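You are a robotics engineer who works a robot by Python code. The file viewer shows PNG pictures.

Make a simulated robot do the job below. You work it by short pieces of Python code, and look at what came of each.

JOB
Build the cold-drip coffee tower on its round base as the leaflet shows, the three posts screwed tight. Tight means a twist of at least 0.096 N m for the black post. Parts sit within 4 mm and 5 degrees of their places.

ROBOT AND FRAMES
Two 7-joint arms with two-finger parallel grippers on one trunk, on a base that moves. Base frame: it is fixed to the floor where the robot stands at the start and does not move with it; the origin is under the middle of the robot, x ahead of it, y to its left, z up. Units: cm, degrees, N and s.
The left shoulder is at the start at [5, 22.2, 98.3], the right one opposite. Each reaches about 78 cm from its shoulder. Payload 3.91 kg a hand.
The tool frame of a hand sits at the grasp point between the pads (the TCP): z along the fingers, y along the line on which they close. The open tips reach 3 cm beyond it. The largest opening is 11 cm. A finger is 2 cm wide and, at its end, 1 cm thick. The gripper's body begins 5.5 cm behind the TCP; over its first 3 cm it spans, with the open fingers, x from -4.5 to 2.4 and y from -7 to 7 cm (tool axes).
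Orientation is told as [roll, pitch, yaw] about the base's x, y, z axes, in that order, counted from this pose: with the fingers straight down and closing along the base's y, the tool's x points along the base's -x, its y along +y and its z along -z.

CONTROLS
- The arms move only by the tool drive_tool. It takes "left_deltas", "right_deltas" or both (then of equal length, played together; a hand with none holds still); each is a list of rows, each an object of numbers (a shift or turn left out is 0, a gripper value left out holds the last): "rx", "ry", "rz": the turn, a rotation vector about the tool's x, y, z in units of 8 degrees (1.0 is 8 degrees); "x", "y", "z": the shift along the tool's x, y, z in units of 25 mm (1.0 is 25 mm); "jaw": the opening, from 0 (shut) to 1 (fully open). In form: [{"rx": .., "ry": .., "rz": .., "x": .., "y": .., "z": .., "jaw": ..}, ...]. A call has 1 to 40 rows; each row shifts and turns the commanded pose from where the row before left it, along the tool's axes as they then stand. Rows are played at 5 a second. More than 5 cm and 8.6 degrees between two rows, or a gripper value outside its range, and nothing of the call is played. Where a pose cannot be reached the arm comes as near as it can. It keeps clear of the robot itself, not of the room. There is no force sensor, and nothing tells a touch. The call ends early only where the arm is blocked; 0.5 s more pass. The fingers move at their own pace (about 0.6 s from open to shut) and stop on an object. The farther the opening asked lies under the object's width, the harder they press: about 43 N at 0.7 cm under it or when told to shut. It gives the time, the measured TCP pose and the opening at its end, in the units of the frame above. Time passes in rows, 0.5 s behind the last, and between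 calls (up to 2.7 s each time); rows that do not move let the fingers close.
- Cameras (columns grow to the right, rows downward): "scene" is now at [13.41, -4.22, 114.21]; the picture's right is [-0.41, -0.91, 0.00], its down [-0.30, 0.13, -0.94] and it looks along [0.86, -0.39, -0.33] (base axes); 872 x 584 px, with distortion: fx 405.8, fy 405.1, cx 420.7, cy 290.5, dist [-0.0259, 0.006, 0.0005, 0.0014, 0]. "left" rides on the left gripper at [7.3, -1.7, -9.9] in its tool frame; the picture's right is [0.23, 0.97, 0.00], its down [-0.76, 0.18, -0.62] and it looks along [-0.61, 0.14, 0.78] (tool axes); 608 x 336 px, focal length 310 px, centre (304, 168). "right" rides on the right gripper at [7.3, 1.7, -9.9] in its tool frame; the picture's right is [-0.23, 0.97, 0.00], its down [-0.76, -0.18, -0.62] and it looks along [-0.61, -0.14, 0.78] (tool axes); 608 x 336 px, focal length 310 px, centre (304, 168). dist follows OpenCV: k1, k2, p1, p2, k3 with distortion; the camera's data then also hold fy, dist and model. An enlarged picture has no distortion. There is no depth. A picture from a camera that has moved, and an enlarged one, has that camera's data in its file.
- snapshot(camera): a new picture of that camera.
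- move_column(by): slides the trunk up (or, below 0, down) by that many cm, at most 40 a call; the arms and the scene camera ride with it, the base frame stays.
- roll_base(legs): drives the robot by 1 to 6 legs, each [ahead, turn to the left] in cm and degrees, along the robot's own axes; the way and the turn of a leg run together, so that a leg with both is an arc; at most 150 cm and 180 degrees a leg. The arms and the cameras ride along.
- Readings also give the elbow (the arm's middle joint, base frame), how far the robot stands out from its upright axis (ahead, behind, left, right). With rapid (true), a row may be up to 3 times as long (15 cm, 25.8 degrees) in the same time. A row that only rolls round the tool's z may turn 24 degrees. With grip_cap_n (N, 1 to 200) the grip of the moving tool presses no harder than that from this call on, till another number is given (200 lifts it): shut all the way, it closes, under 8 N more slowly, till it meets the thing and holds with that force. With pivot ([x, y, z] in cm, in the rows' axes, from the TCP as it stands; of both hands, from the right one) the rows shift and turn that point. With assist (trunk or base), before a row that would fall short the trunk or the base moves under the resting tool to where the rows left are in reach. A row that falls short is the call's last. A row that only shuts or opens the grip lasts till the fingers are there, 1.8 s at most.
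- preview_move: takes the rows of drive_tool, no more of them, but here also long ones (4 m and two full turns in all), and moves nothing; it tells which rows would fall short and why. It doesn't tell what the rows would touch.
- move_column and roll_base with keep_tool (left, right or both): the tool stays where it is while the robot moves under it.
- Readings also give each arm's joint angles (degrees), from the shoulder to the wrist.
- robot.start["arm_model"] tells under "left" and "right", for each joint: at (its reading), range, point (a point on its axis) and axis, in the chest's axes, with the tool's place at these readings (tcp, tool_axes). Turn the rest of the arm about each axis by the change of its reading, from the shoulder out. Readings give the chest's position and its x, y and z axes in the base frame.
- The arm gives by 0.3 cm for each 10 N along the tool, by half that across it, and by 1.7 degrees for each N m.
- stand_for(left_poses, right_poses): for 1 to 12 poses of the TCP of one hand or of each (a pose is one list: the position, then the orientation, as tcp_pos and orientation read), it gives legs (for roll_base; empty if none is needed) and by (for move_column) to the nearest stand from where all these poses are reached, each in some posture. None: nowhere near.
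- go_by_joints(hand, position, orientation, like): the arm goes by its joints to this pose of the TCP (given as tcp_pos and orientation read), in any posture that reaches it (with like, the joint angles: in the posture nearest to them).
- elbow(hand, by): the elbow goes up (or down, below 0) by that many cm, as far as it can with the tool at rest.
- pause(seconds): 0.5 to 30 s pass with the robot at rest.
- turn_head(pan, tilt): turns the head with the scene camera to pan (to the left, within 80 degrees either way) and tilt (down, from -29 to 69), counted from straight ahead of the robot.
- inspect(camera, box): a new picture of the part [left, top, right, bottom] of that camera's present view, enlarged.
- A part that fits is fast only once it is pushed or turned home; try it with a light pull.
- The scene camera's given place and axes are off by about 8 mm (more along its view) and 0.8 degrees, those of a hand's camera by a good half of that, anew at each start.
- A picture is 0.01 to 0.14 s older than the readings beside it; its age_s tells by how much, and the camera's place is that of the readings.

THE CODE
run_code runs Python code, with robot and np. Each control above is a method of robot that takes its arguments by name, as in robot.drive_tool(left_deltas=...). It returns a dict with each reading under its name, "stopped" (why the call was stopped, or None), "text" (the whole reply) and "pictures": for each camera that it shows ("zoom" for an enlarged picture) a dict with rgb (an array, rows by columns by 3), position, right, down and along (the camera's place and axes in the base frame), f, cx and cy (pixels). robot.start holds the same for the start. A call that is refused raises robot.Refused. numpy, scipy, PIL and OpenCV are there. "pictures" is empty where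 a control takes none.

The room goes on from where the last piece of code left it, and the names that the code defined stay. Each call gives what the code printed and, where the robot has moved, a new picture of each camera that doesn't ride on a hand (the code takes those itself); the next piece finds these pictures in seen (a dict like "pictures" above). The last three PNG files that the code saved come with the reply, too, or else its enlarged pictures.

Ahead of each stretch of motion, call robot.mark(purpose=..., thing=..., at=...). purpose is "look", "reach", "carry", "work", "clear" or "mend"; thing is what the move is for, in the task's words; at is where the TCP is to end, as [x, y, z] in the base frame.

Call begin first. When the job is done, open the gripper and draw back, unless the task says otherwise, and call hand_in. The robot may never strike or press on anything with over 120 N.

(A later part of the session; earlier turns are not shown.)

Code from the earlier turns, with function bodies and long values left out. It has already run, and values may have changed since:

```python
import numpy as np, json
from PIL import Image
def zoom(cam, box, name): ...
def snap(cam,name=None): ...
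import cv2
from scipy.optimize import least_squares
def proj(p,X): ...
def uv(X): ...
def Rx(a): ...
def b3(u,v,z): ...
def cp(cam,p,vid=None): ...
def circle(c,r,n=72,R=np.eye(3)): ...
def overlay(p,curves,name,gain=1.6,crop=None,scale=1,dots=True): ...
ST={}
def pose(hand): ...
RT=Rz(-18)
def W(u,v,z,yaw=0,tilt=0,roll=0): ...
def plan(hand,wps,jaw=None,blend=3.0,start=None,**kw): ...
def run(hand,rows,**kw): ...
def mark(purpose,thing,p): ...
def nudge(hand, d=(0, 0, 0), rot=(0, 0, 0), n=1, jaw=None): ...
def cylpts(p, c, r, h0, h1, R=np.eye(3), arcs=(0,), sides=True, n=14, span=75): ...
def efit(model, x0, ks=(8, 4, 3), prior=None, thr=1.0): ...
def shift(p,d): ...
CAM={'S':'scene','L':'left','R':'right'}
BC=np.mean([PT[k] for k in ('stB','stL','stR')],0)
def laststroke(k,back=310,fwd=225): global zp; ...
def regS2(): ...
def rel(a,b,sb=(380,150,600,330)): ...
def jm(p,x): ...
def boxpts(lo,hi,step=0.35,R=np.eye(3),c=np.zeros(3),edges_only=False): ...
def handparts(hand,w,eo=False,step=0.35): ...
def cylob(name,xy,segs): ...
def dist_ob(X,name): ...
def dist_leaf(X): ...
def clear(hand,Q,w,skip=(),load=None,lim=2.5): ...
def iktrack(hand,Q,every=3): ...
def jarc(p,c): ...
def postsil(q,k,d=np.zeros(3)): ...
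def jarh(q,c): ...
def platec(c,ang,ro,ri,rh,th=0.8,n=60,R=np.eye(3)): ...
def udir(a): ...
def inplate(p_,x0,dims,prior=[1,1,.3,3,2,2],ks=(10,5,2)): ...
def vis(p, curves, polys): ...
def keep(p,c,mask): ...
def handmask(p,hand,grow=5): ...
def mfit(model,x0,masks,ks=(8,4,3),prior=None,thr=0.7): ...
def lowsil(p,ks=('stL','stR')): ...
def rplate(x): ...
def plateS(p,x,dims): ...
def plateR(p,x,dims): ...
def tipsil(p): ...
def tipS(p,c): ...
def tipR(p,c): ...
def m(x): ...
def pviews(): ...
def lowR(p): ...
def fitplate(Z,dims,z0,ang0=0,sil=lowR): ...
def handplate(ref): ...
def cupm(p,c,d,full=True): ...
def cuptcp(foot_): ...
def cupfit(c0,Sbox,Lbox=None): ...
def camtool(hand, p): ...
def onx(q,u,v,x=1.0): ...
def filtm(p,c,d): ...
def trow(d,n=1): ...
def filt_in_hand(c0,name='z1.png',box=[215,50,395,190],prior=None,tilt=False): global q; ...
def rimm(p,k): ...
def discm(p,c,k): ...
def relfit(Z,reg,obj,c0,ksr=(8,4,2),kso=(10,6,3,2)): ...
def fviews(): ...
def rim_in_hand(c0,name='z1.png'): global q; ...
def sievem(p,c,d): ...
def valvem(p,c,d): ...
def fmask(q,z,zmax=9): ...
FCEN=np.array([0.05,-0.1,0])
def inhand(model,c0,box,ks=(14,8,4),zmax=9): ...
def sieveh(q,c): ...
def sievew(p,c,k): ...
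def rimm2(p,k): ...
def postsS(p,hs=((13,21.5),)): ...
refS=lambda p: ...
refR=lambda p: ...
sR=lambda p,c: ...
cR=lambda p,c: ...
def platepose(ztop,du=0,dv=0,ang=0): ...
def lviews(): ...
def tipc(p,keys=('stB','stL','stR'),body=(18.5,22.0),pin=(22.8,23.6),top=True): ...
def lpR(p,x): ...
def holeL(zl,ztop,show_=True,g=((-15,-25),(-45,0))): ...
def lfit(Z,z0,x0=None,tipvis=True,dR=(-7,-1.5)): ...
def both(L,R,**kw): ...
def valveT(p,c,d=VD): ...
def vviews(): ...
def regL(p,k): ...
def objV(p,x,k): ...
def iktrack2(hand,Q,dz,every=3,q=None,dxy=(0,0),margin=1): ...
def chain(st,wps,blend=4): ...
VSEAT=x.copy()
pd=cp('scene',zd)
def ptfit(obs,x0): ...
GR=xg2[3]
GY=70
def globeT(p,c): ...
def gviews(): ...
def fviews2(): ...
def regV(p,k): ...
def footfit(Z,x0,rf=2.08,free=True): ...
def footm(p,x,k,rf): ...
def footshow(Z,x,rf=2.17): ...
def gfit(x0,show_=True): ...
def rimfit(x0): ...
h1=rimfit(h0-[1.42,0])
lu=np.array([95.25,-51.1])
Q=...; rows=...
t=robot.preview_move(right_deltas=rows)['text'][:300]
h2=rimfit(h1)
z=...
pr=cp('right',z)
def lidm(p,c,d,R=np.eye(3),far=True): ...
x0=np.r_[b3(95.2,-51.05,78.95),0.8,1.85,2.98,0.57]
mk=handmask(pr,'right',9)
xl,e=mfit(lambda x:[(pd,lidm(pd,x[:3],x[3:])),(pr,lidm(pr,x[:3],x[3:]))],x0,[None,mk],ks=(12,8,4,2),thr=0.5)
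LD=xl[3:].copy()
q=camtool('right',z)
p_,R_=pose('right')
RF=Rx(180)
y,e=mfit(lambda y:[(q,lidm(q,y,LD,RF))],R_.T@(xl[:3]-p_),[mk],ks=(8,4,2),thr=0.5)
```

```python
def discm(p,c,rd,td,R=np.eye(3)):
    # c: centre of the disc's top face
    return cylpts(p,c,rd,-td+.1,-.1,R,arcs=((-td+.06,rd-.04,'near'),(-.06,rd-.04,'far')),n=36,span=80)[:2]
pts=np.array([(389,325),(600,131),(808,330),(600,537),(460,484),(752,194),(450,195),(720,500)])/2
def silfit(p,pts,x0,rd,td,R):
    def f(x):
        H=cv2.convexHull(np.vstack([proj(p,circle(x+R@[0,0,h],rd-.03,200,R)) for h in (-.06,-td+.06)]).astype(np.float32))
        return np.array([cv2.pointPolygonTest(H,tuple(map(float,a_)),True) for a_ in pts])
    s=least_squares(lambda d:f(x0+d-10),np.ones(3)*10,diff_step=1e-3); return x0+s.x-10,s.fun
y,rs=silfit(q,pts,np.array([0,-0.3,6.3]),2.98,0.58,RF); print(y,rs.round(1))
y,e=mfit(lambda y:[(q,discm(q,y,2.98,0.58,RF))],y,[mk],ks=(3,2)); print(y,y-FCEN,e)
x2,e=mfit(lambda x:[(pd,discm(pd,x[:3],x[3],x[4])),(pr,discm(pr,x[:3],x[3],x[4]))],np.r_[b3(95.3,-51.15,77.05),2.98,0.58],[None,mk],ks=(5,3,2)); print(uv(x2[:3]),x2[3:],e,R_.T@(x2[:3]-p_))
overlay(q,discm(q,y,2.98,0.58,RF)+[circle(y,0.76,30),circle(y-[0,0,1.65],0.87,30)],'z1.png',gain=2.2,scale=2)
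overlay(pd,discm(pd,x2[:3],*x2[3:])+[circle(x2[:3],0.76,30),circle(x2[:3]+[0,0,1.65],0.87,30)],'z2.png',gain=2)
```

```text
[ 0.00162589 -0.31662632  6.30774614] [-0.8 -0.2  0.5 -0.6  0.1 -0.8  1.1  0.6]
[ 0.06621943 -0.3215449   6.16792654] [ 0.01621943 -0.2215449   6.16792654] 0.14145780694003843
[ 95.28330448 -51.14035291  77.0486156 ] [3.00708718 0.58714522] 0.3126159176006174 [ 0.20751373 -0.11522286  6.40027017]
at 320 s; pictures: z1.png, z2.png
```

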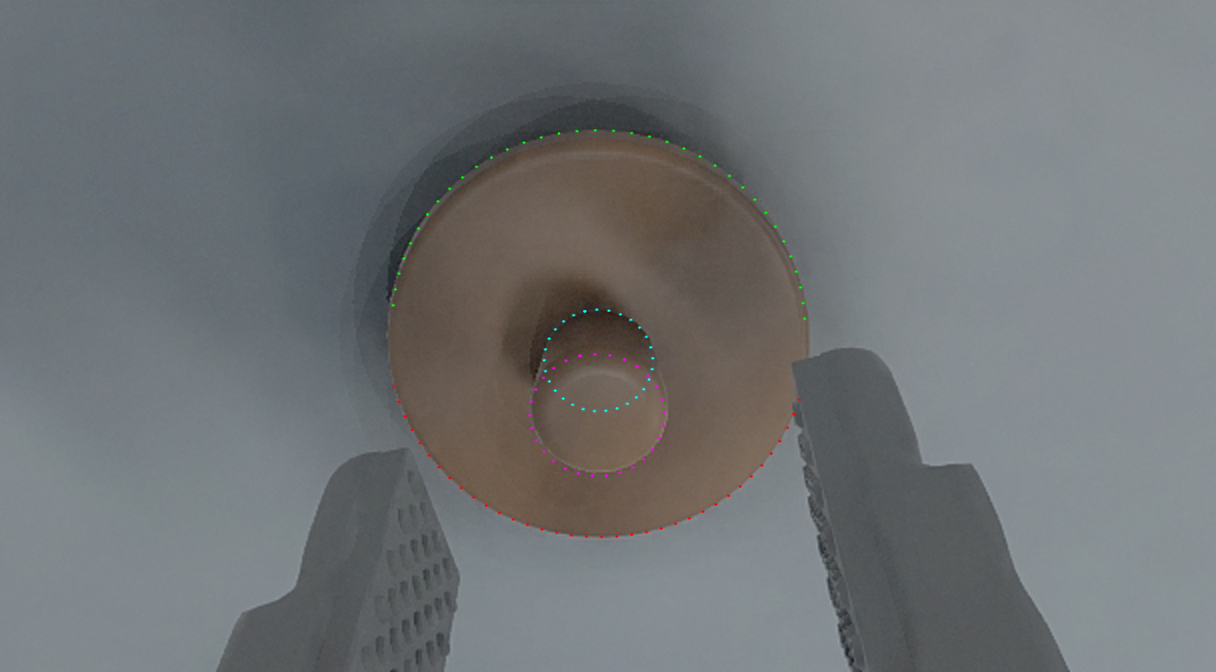

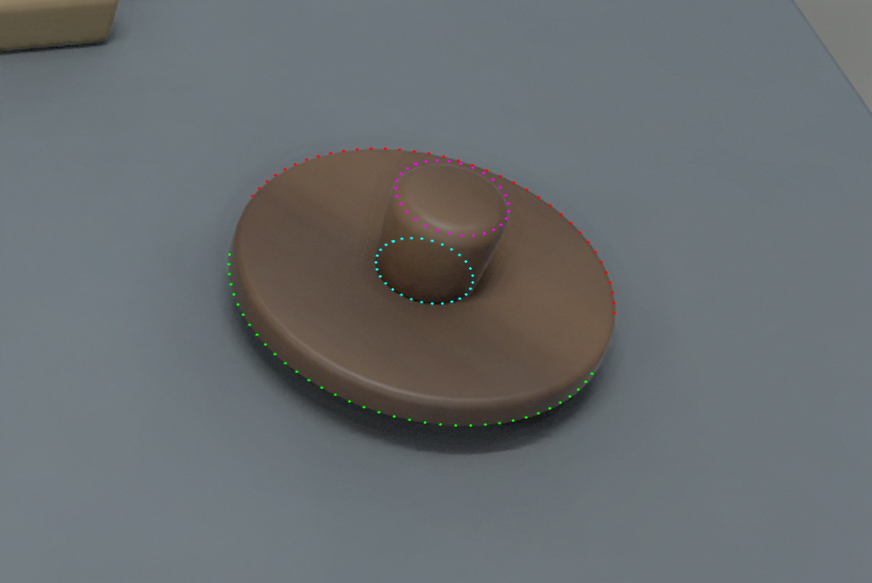

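```python
run('right',trow((0.03,-0.18,2.92),4))
z=zoom('right',[195,10,405,190],'z1.png'); q=camtool('right',z); mk=handmask(cp('right',z),'right',9)
y,e=mfit(lambda y:[(q,discm(q,y,3.0,0.58,RF))],np.array([0.05,-0.1,3.35]),[mk],ks=(8,4,2),thr=1.2); print(y,y-FCEN,e)
overlay(q,discm(q,y,3.0,0.58,RF)+[circle(y,0.76,30),circle(y-[0,0,1.6],0.85,30)],'z1.png',gain=2.2,scale=2)
zd=zoom('scene',[535,235,630,320],'z2.png')
```

```text
right [ 95.42 -51.09  80.63] [ 0.5 -0.1 70.2] w 4.41 q [85.4, 69.6, -117.4, 71.3, 100.0, -59.8, -49.9] elb [ 72. -59. 114.] t 321.4 None
[-0.11315229 -0.07188288  3.45296288] [-0.16315229  0.02811712  3.45296288] 0.1543476309633215
at 321 s; pictures: scene, z1.png, z2.png
```

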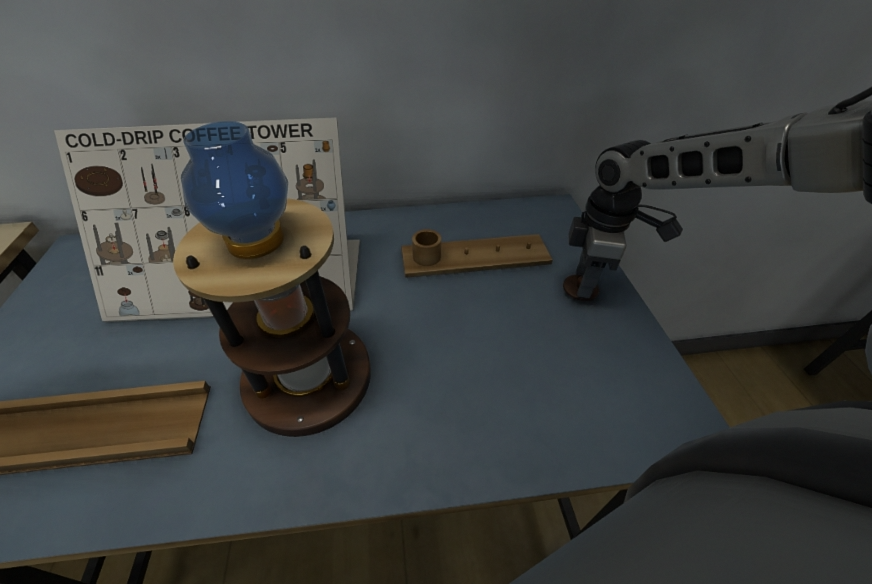

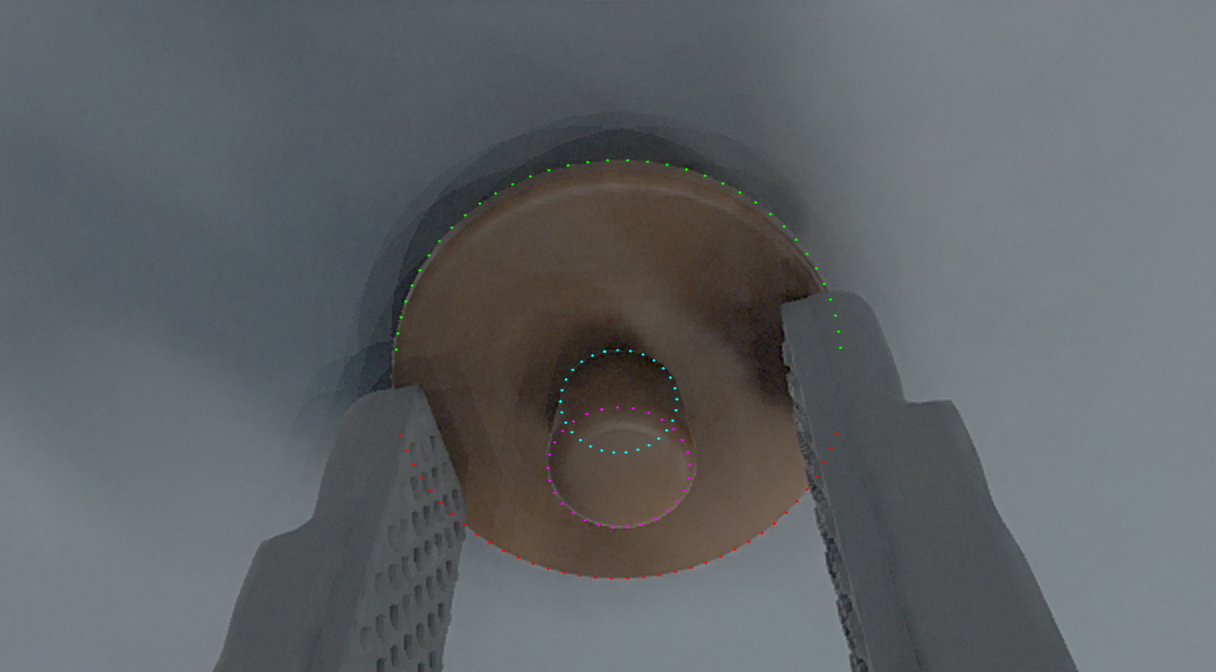

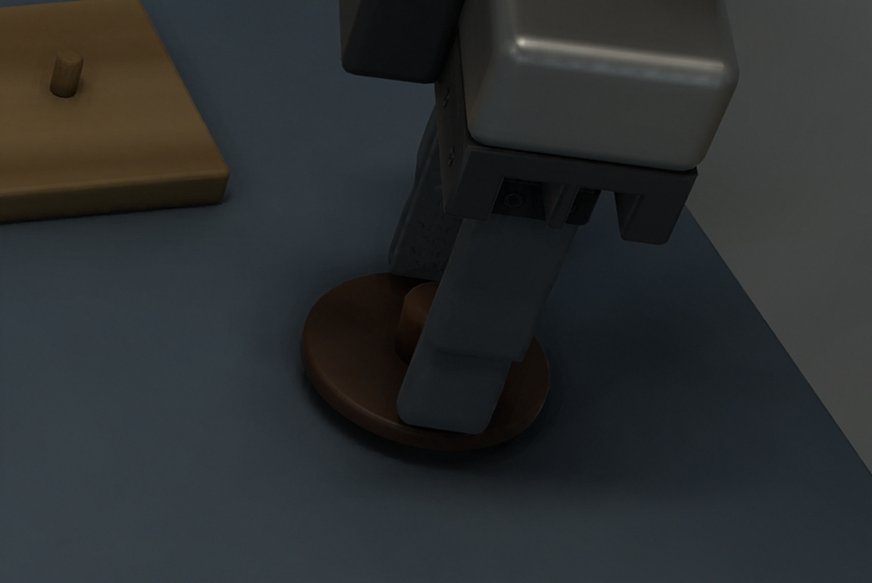

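```python
run('right',[{'jaw':0.0},{},{},{},{}],grip_cap_n=15)
z=zoom('right',[195,10,405,190],'z1.png'); q=camtool('right',z); mk=handmask(cp('right',z),'right',9)
y,e=mfit(lambda y:[(q,discm(q,y,3.0,0.58,RF))],y,[mk],ks=(6,4,2),thr=1.2); print(y,y-FCEN,e)
overlay(q,discm(q,y,3.0,0.58,RF)+[circle(y,0.76,30),circle(y-[0,0,1.6],0.85,30)],'z1.png',gain=2.2,scale=2)
LT=y-FCEN; p_,R_=pose('right')
GT=VSEAT+[0,0,9.67]-0.04*udir(110)
tgt=GT+[0,0,0.58]-R_@LT; print(uv(tgt))
ldl=np.vstack([circle(LT+[0,0,h],r_,30) for h,r_ in ((0,3),(0.58,3),(1.05,2.2))])
rows,Q=plan('right',[(p_+[0,0,8],R_),(b3(89,-28,118),R_),(tgt+[0,0,4.2]+0.5*udir(-80),R_),(tgt+[0,0,1.3],R_)],blend=[5,10,2.3],vmax=3.5,v0=0.5,v1=0.3,acc=0.55)
clear('right',Q[:-3],1.7,skip=('lid',),load=ldl,lim=4); q_=iktrack2('right',Q,0,4)
print(len(rows),robot.preview_move(right_deltas=rows)['text'][:500]); print(np.array([uv(q[0]) for q in Q]).round(1)[-10:])
```

```text
right [ 95.4  -51.06  80.6 ] [ 0.5 -0.1 70.2] w 1.69 q [85.3, 69.6, -117.4, 71.4, 100.0, -59.8, -49.9] elb [ 72. -59. 114.] t 324.3 None
[-0.08978663 -0.1261616   3.41690565] [-0.13978663 -0.0261616   3.41690565] 0.25870309867536717
[ 83.50872978  -5.47775637 116.31594049]
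clear: [(0.11, 'load', 'table', 0), (1.58, 'finger', 'table', 0), (3.35, 'load', 'globe', 21)]
0 [ 95. -51.  81.] [  85.   69. -117.   71.  100.  -60.  -50.] 0.0 [ 71. -58. 114.]
4 [ 95. -51.  87.] [  94.   74. -115.   78.   96.  -70.  -47.] 0.0 [ 70. -60. 116.]
8 [ 93. -44.  98.] [ 107.   74. -109.   92.   95.  -88.  -32.] 0.0 [ 70. -60. 118.]
12 [ 91. -35. 109.] [ 117.   64. -103.   95.  103. -100.  -18.] 0.0 [ 72. -56. 122.]
16 [ 88. -25. 117.] [ 123.   46.  -98.   88.  113. -106.   -5.] 0.0 [ 75. -49. 128.]
20 [ 85. -12. 120.] [ 123.   24.  -96.   76.  118. -104.    5.] 0.0 [ 76. -38. 131.]
24 [ 84.  -6. 118.] [ 121.   14.  -96.   69.  118. -101.    8.] 0.0 [ 76. -33. 131.]
25 [ 84.  -5. 118.] [ 120.   14.  -96.   70.  118. -101.    8.] 0.0 [ 76. -33. 130.]
worst 0.0
25 every row is in reach
[[ 88.2 -24.8 117.5]
 [ 87.4 -21.6 118.5]
 [ 86.6 -18.3 119.1]
 [ 85.8 -14.9 119.5]
 [ 85.  -11.7 119.9]
 [ 84.3  -9.  120.2]
 [ 83.8  -6.9 120.4]
 [ 83.6  -5.8 119.3]
 [ 83.5  -5.6 118.2]
 [ 83.5  -5.5 117.6]]
at 324 s; pictures: scene, z1.png
```

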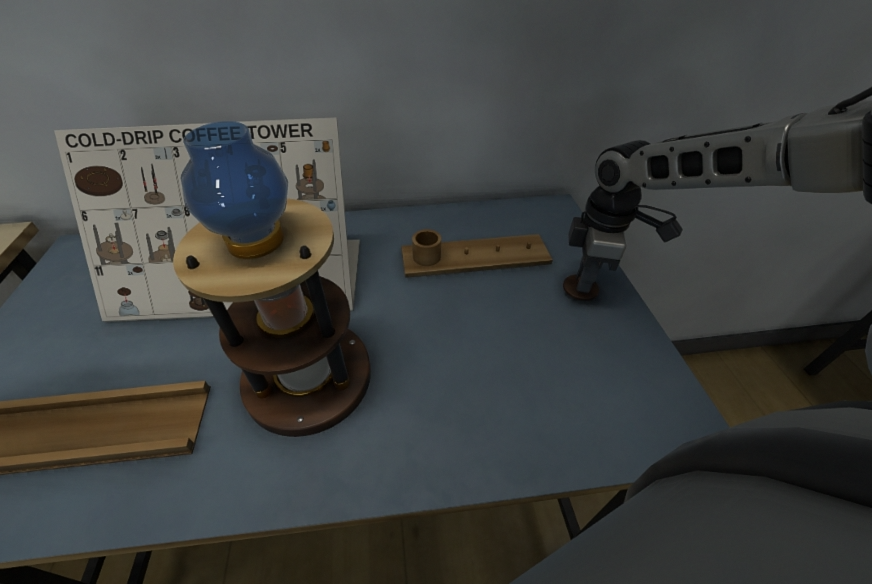

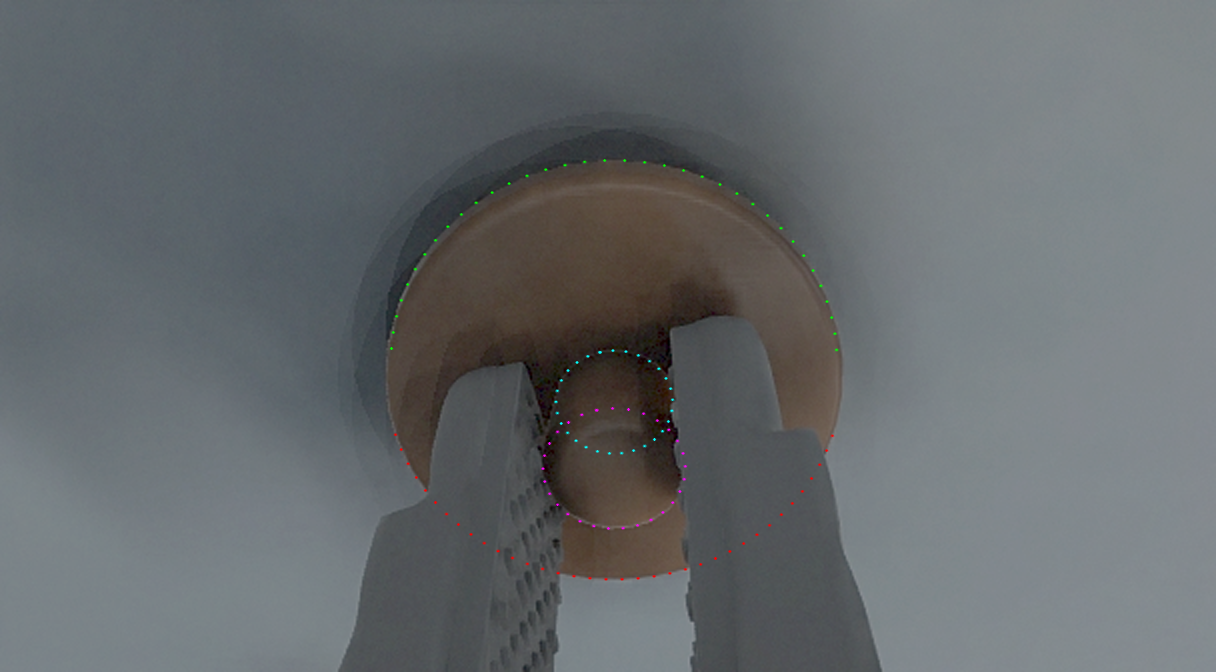

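```python
mark('carry','dark lid',tgt)
run('right',rows)
def dviews(): return {'R':zoom('right',[195,10,405,190],'z1.png'),'S':zoom('scene',[160,85,280,175],'z2.png'),'L':zoom('left',[235,120,325,190],'z3.png')}
Z=dviews()
q=camtool('right',Z['R']); y2,e=mfit(lambda y:[(q,discm(q,y,3.0,0.58,RF))],y,[mk],ks=(6,4,2),thr=1.2); print(y2-y,e)
p_,R_=pose('right'); lt=p_+R_@(y2-FCEN); print(uv(lt)-uv(GT))
for k,f in (('S','z2.png'),('L','z3.png')):
    p=cp(CAM[k],Z[k]); overlay(p,discm(p,lt,3.0,0.58)+[circle(GT,GR,60)]+cylpts(p,GT,GR,-1.5,-.1,arcs=()),f,gain=2,scale=1.3 if k=='S' else 2)
```

```text
right [ 83.44  -5.68 117.41] [ 0.5 -0.1 70.2] w 1.69 q [119.8, 14.6, -95.9, 71.3, 117.4, -100.5, 8.8] elb [ 77. -33. 130.] t 329.7 None
[-0.0166763   0.01408105  0.00516266] 0.025695956208532364
[-0.07614266 -0.18549409  1.66904904]
at 330 s; pictures: scene, z1.png, z2.png, z3.png
```

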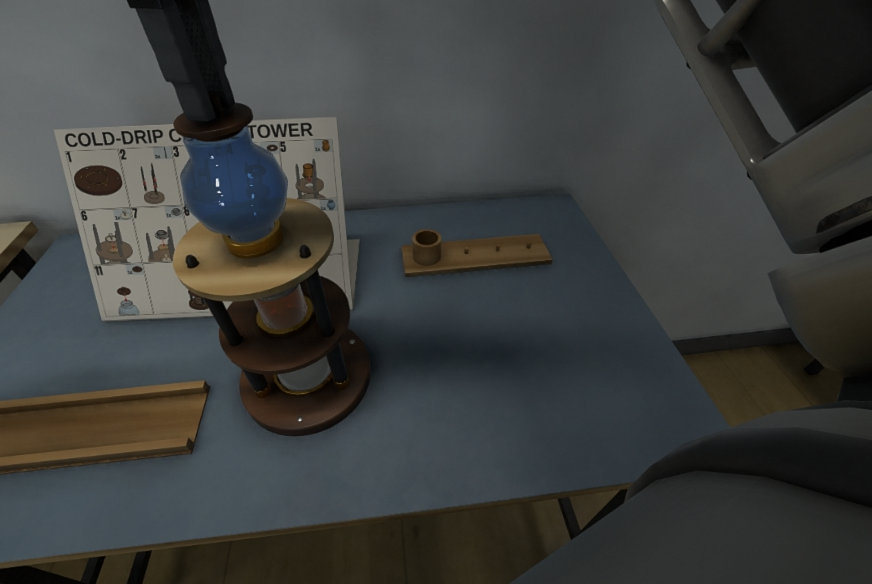

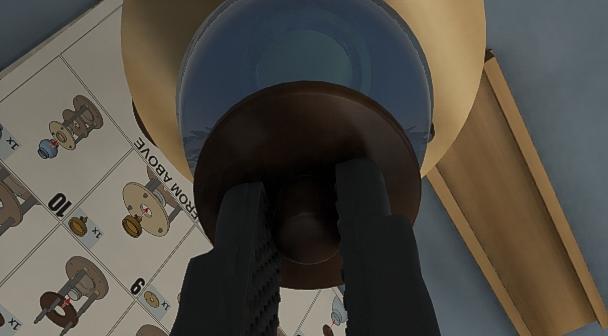

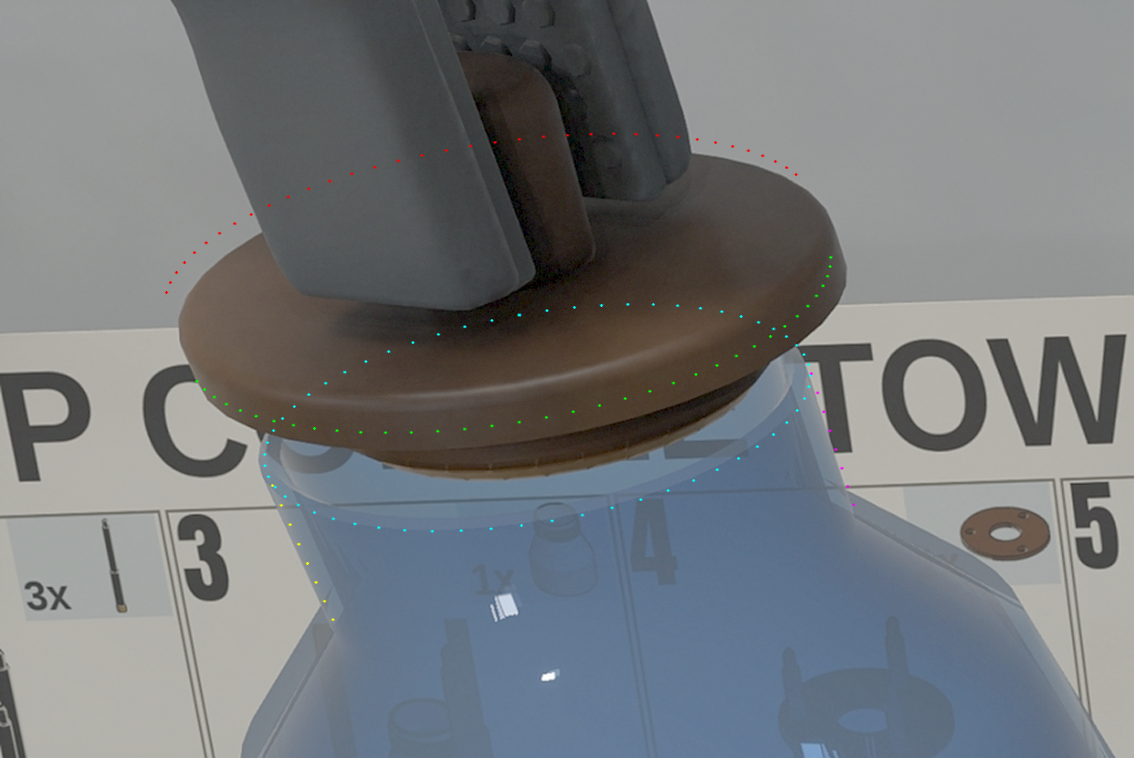

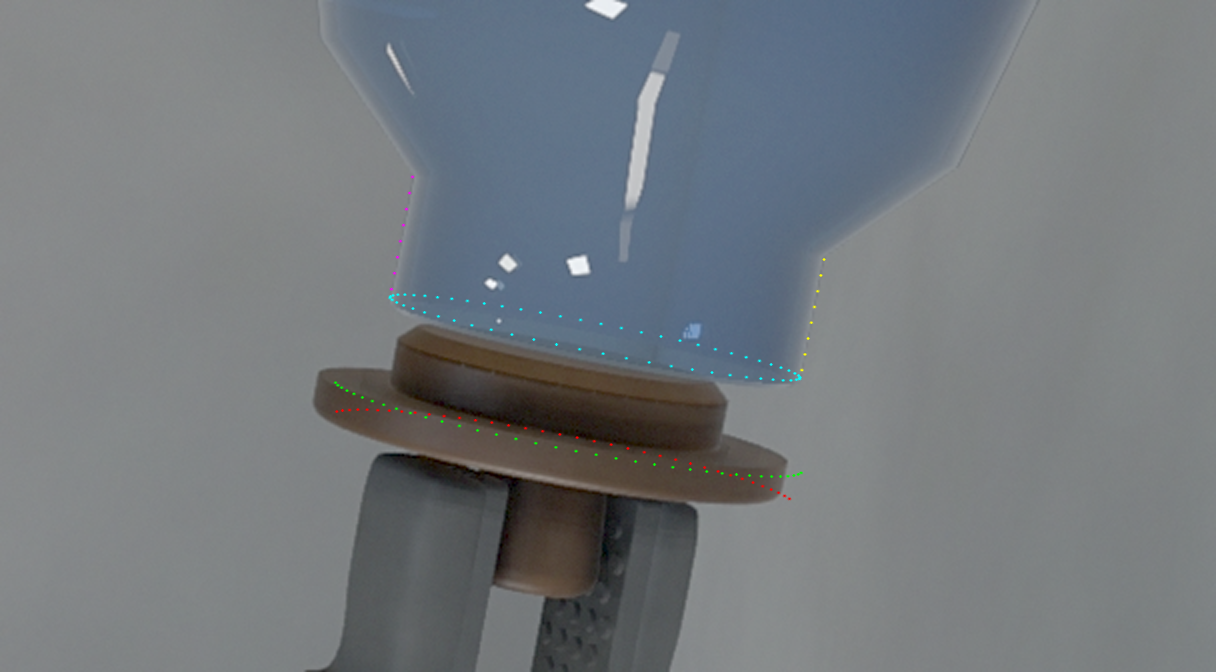

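```python
def neckm(p,k):
    return cylpts(p,GT,2.56,-1.5,-.15,arcs=(0,) if k=='S' else (),n=24,span=70)+([cylpts(p,GT,2.56,0,0,arcs=(0,),sides=False,n=24)[0]] if k=='L' else [])
def lidS(p,c,k):
    if k=='S': return discm(p,c,3.0,0.58)+cylpts(p,c,3.0,-.48,-.1,arcs=(),n=8)
    return cylpts(p,c,3.0,-.48,-.1,arcs=((-.05,2.96,'near'),),n=24)
def dfit(Z,c0):
    P={};M={}
    for k in 'SL':
        p=cp(CAM[k],Z[k]); d,e=efit(lambda x:[(shift(p,x),neckm(p,k))],[-2,1] if k=='S' else [0,4],ks=(4,3,2),thr=0.4); P[k]=shift(p,d); print(k,d.round(1),round(e,2),end=' '); M[k]=handmask(P[k],'right',9)
    x,e=mfit(lambda x:[(P[k],lidS(P[k],x,k)) for k in 'SL'],c0,[M[k] for k in 'SL'],ks=(10,6,3,2))
    for i,k in enumerate('SL'): overlay(P[k],lidS(P[k],x,k)+neckm(P[k],k),'z%d.png'%(i+2),gain=2,scale=1.3 if k=='S' else 2)
    print('lid top - rim',(uv(x)-uv(GT)).round(2),round(e,2)); return x
xd=dfit(Z,lt+RT@[-0.25,-0.1,-0.1])
```

```text
S [-1.5 -0.7] 0.45 L [1.5 5.3] 0.28 lid top - rim [-0.29 -0.35  1.57] 0.67
at 330 s; pictures: z2.png, z3.png
```

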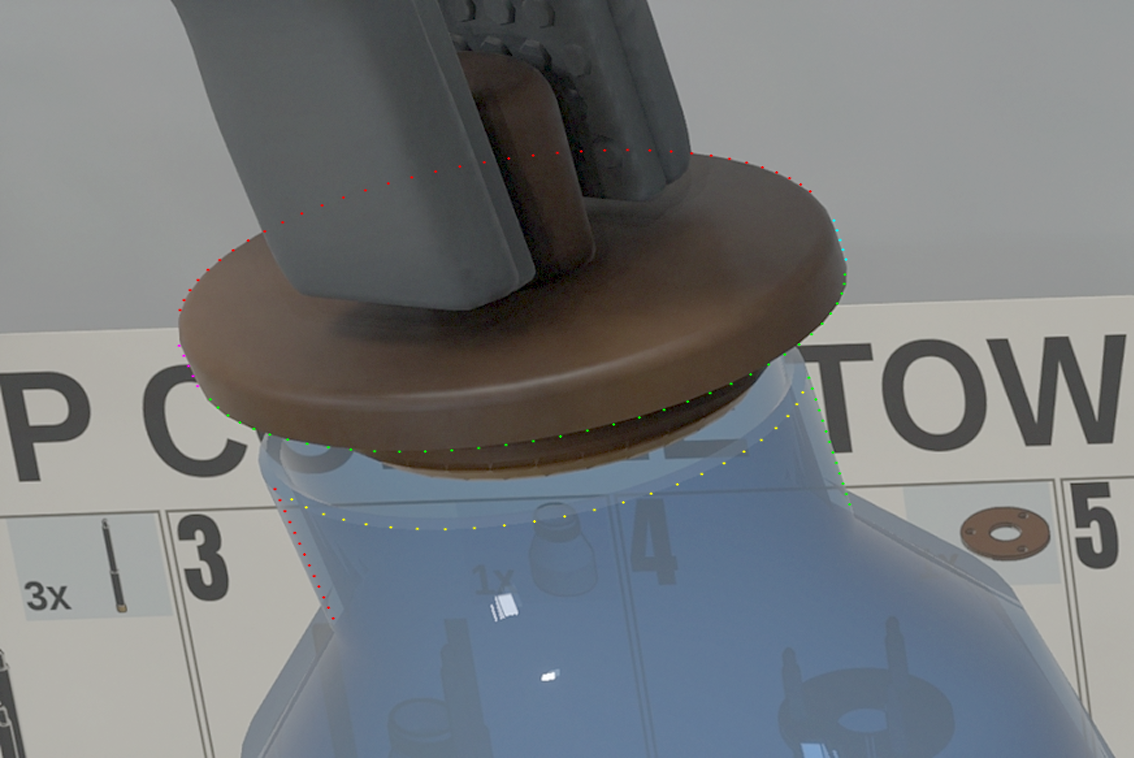

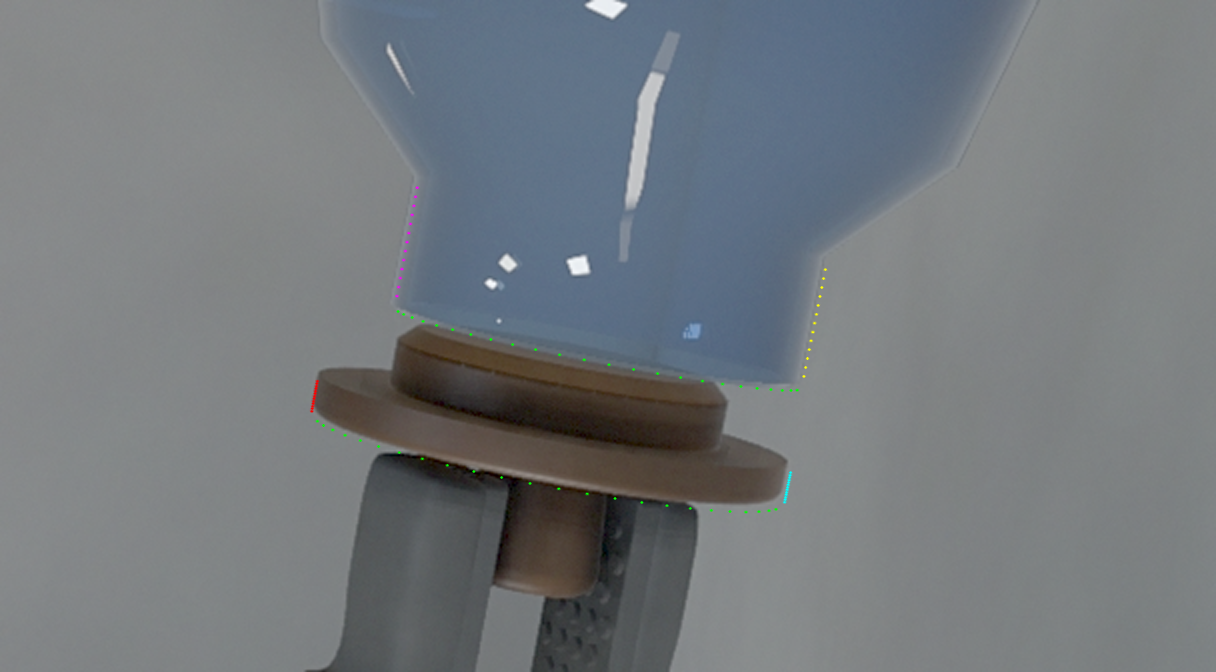

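```python
run('right',nudge('right',(0.22,0.26,-0.02))+nudge('right',(0.02,0.02,-0.53),n=2))
Z=dviews(); xd=dfit(Z,GT+[0,0,1.0])
```

```text
right [ 83.68  -5.33 116.88] [ 0.5 -0.1 70.2] w 1.69 q [120.4, 13.8, -97.8, 70.3, 118.5, -99.4, 7.8] elb [ 76. -33. 130.] t 330.7 None
S [-1.  -0.2] 0.5 L [-1.9  4.6] 0.64 lid top - rim [0.03 0.02 1.08] 0.55
at 331 s; pictures: scene, z1.png, z2.png, z3.png
```

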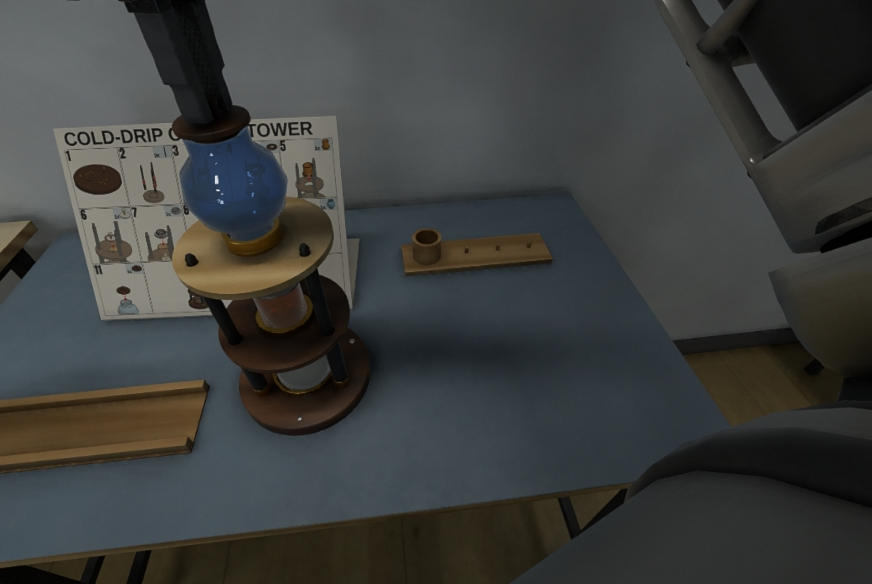

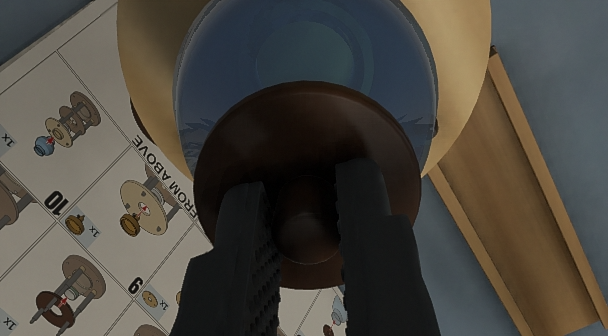

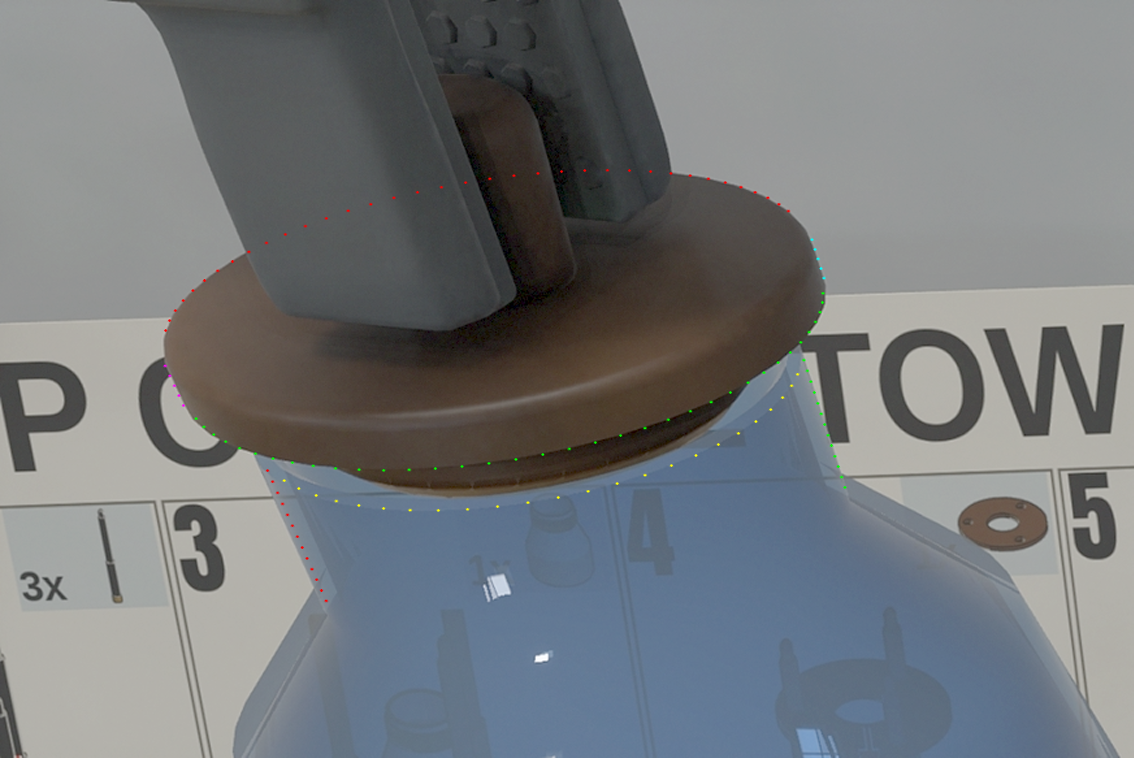

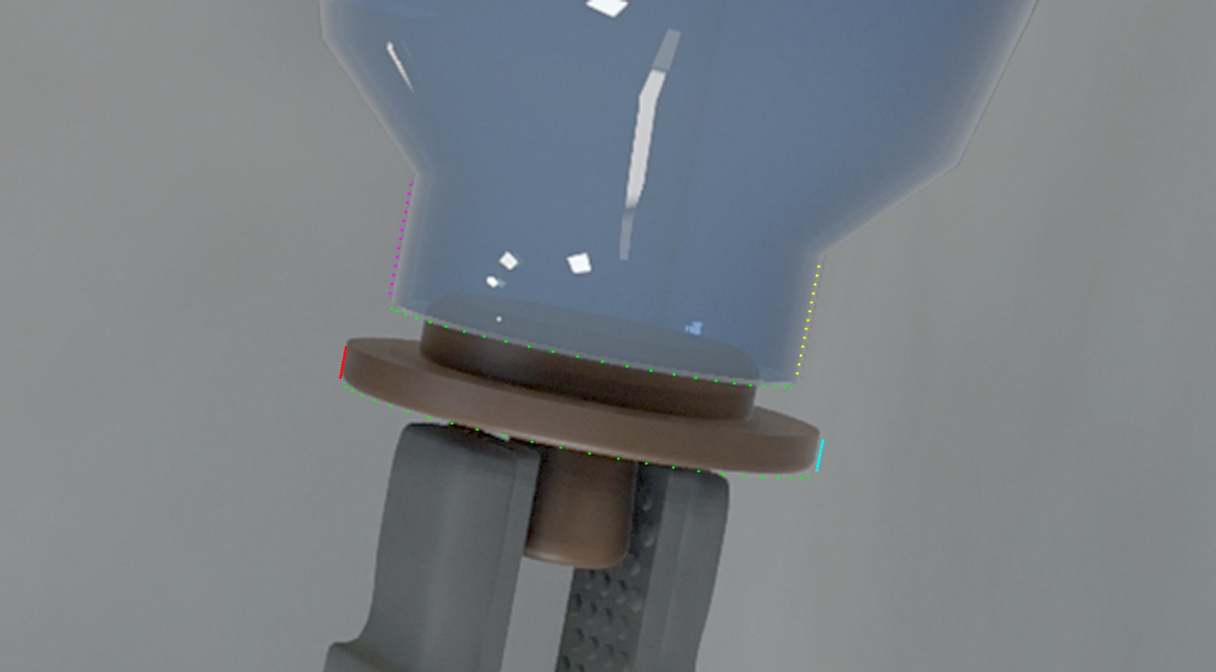

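```python
run('right',nudge('right',(-0.01,-0.01,-0.44),n=2))
Z=dviews(); xd=dfit(Z,GT+[0,0,0.62])
```

```text
right [ 83.52  -5.28 116.58] [ 0.6 -0.1 70.2] w 1.69 q [120.1, 14.0, -97.9, 71.1, 118.2, -98.9, 8.3] elb [ 76. -33. 130.] t 331.5 None
S [0.5 3.3] 0.55 L [-2.1  5.1] 0.62 lid top - rim [-0.07  0.06  0.71] 0.54
at 332 s; pictures: scene, z1.png, z2.png, z3.png
```

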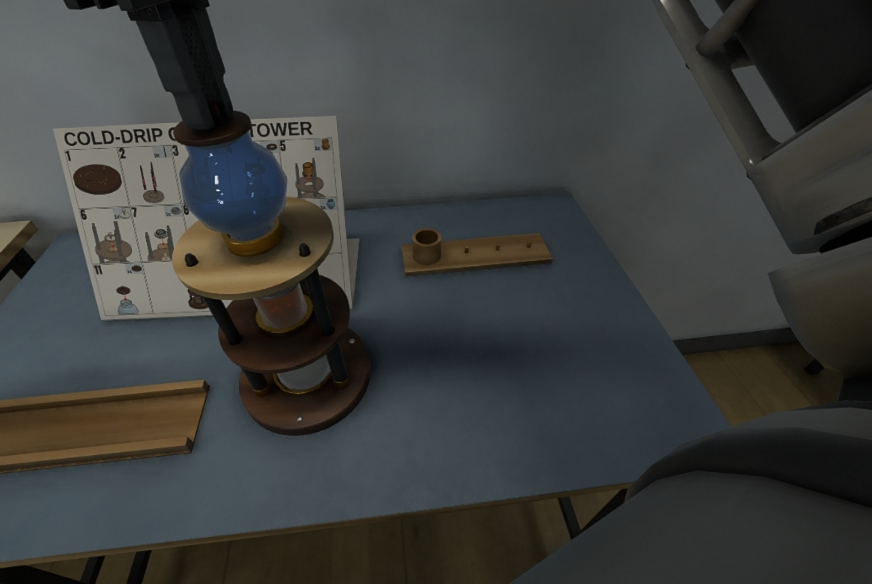

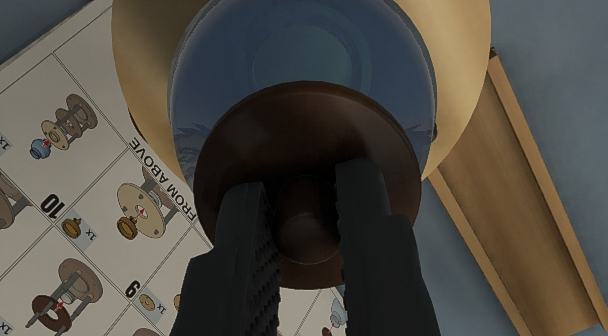

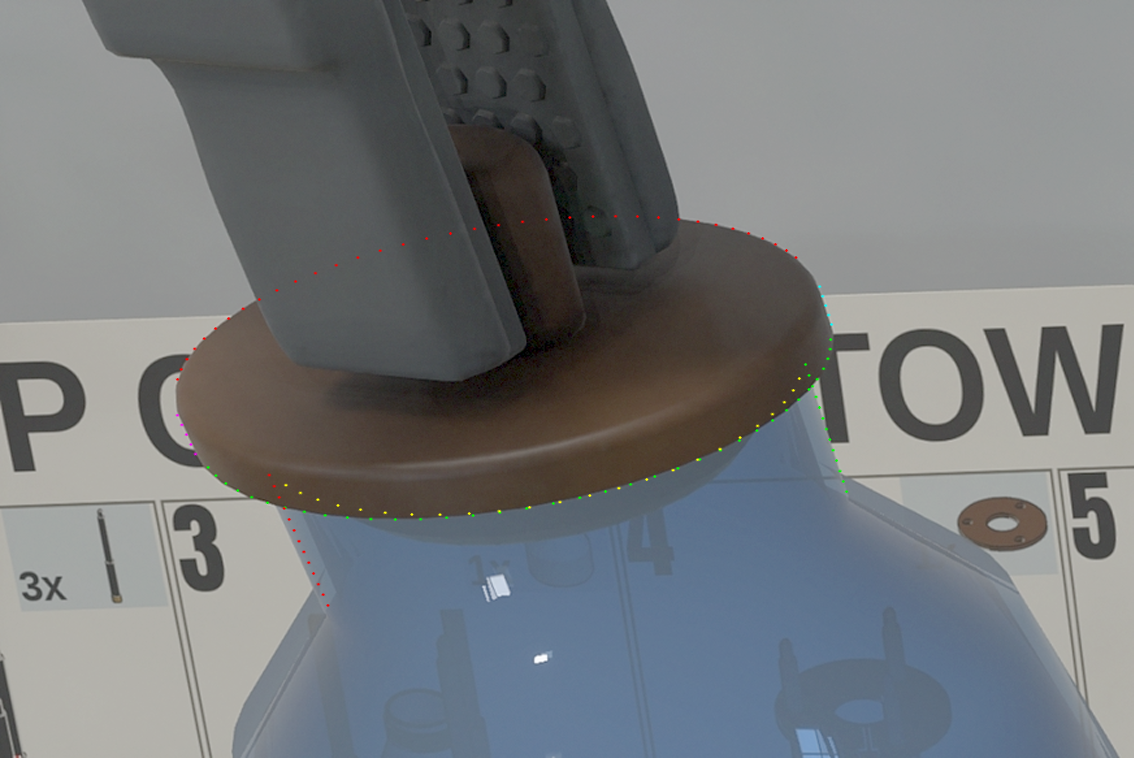

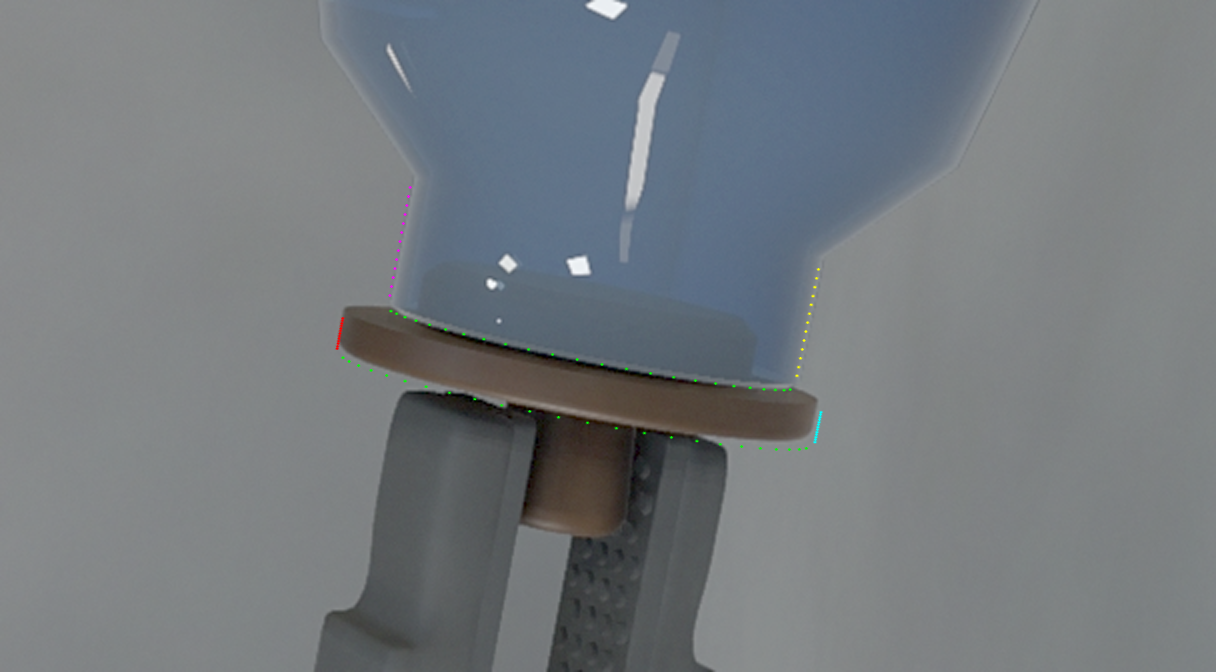

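```python
run('right',nudge('right',(0,0,-0.07)))
p_,R_=pose('right'); end=W(78,-32,114,75,20)
mark('clear','dark lid',end[0])
run('right',[{'jaw':0.5}])
cylob('lid',GT,[(112.3,112.95,3.0),(112.9,114.7,0.9)])
rows,Q=plan('right',[(p_+[0,0,5],R_),W(81.5,-17,120,72,6),end],blend=[2.2,5],v0=0.6,v1=0.8,jaw={6:1.0})
clear('right',Q[2:],11,lim=3); t=robot.preview_move(right_deltas=rows)['text']; print(t[:200])
Z=dviews()
if ST['right_width']>5 and 'every row' in t: run('right',rows)
zs=zoom('scene',[120,80,420,450],'z1.png'); zl=zoom('left',[200,0,390,190],'z2.png'); r=snap('right','z3.png')
```

```text
right [ 83.54  -5.15 116.61] [ 0.5 -0.1 70.2] w 1.69 q [120.0, 13.8, -97.8, 70.8, 118.2, -98.9, 8.2] elb [ 76. -33. 130.] t 332.1 None
right [ 83.59  -5.29 116.48] [ 0.6 -0.1 70.2] w 5.48 q [120.0, 14.1, -97.8, 71.3, 118.2, -98.8, 8.4] elb [ 76. -33. 130.] t 332.7 None
clear: []
every row is in reach
right [ 78.08 -32.04 114.14] [ -0.1 -19.8  75. ] w 10.98 q [123.2, 80.9, -88.6, 125.1, 116.9, -94.3, -3.8] elb [ 66. -62. 120.] t 335.8 None
at 336 s; pictures: scene, z1.png, z2.png, z3.png
```

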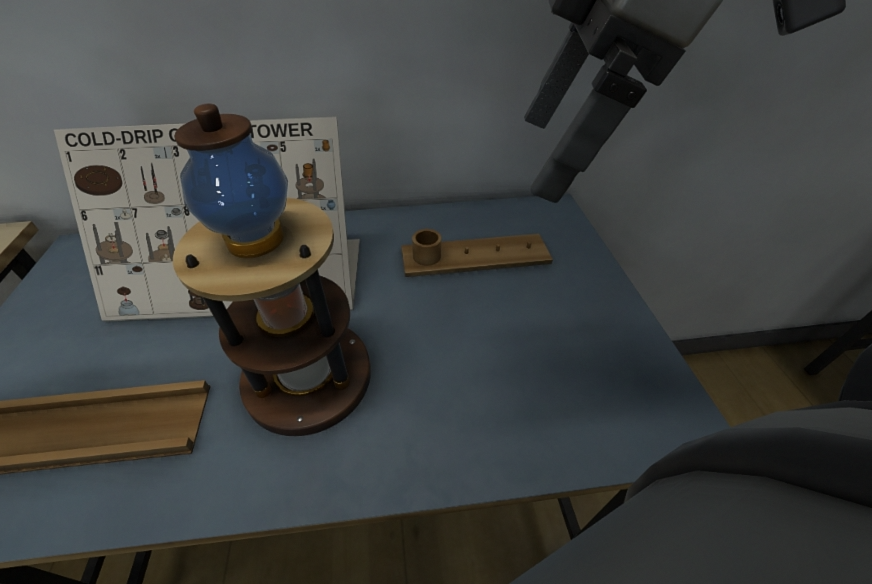

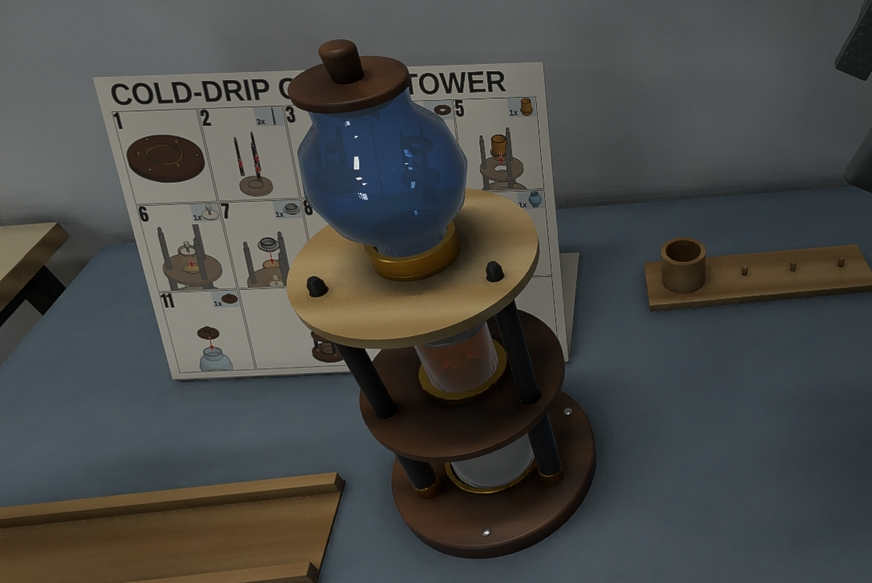

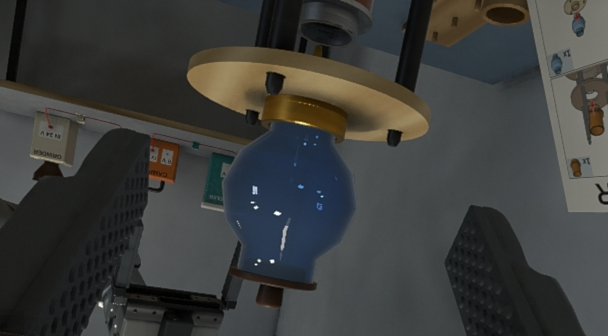

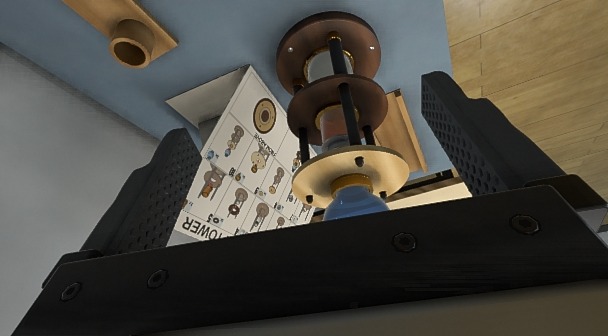

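```python
Z={'S':zoom('scene',[150,90,345,300],'z1.png'),'L':zoom('left',[215,0,375,185],'z2.png'),'R':zoom('right',[265,0,420,215],'z3.png')}
P={}
for k in 'SL':
    p=cp(CAM[k],Z[k]); reg=lambda p:regL(p,k)[:-1]
    d,e=mfit(lambda x:[(shift(p,x),reg(p))],[0,0],[None],ks=(8,4,2)); P[k]=shift(p,d); print(k,d.round(1),round(e,2))
xv,e=efit(lambda x:[(P[k],cylpts(P[k],x,2.77,-1.45,-.15,arcs=(-1.54,),n=24)) for k in 'SL'],VSEAT,ks=(4,2)); print('valve',(uv(xv)-uv(BC))[:2].round(2),xv[2].round(2),round(e,2))
xl,e=efit(lambda x:[(P[k],lidS(P[k],x,k)) for k in 'SL'],GT+[0,0,0.58],ks=(5,3,2)); print('lid',(uv(xl)-uv(BC))[:2].round(2),xl[2].round(2),round(e,2))
ax=np.r_[BC[:2],0]
for i,k in enumerate('SL'):
    p=P[k]; overlay(p,[circle(ax+[0,0,101.1],7.88,90)]+cylpts(p,ax+[0,0,102.65],2.77,-1.45,-.1,arcs=(-1.54,))+cylpts(p,ax+[0,0,112.32],2.57,-1.5,-.1,arcs=())+[circle(ax+[0,0,106.95],4.53,50)]+lidS(p,ax+[0,0,112.9],k),'z%d.png'%(i+1),gain=2,scale=1.4 if k=='S' else 2.2)
z=zoom('right',[270,20,400,180],'z3.png'); p=cp('right',z)
im=np.clip((z['rgb']/255.)**(1/1.8)*255,0,255).astype(np.uint8)[::-1,::-1]
Image.fromarray(cv2.resize(im,None,fx=2.2,fy=2.2,interpolation=cv2.INTER_CUBIC)).save('z3.png')
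```

```text
S [-1.9 -0.7] 0.25
L [-0.9  2.1] 0.26
valve [-0.11 -0.07] 102.64 0.25
lid [-0.17 -0.04] 112.81 0.27
at 336 s; pictures: z1.png, z2.png, z3.png
```

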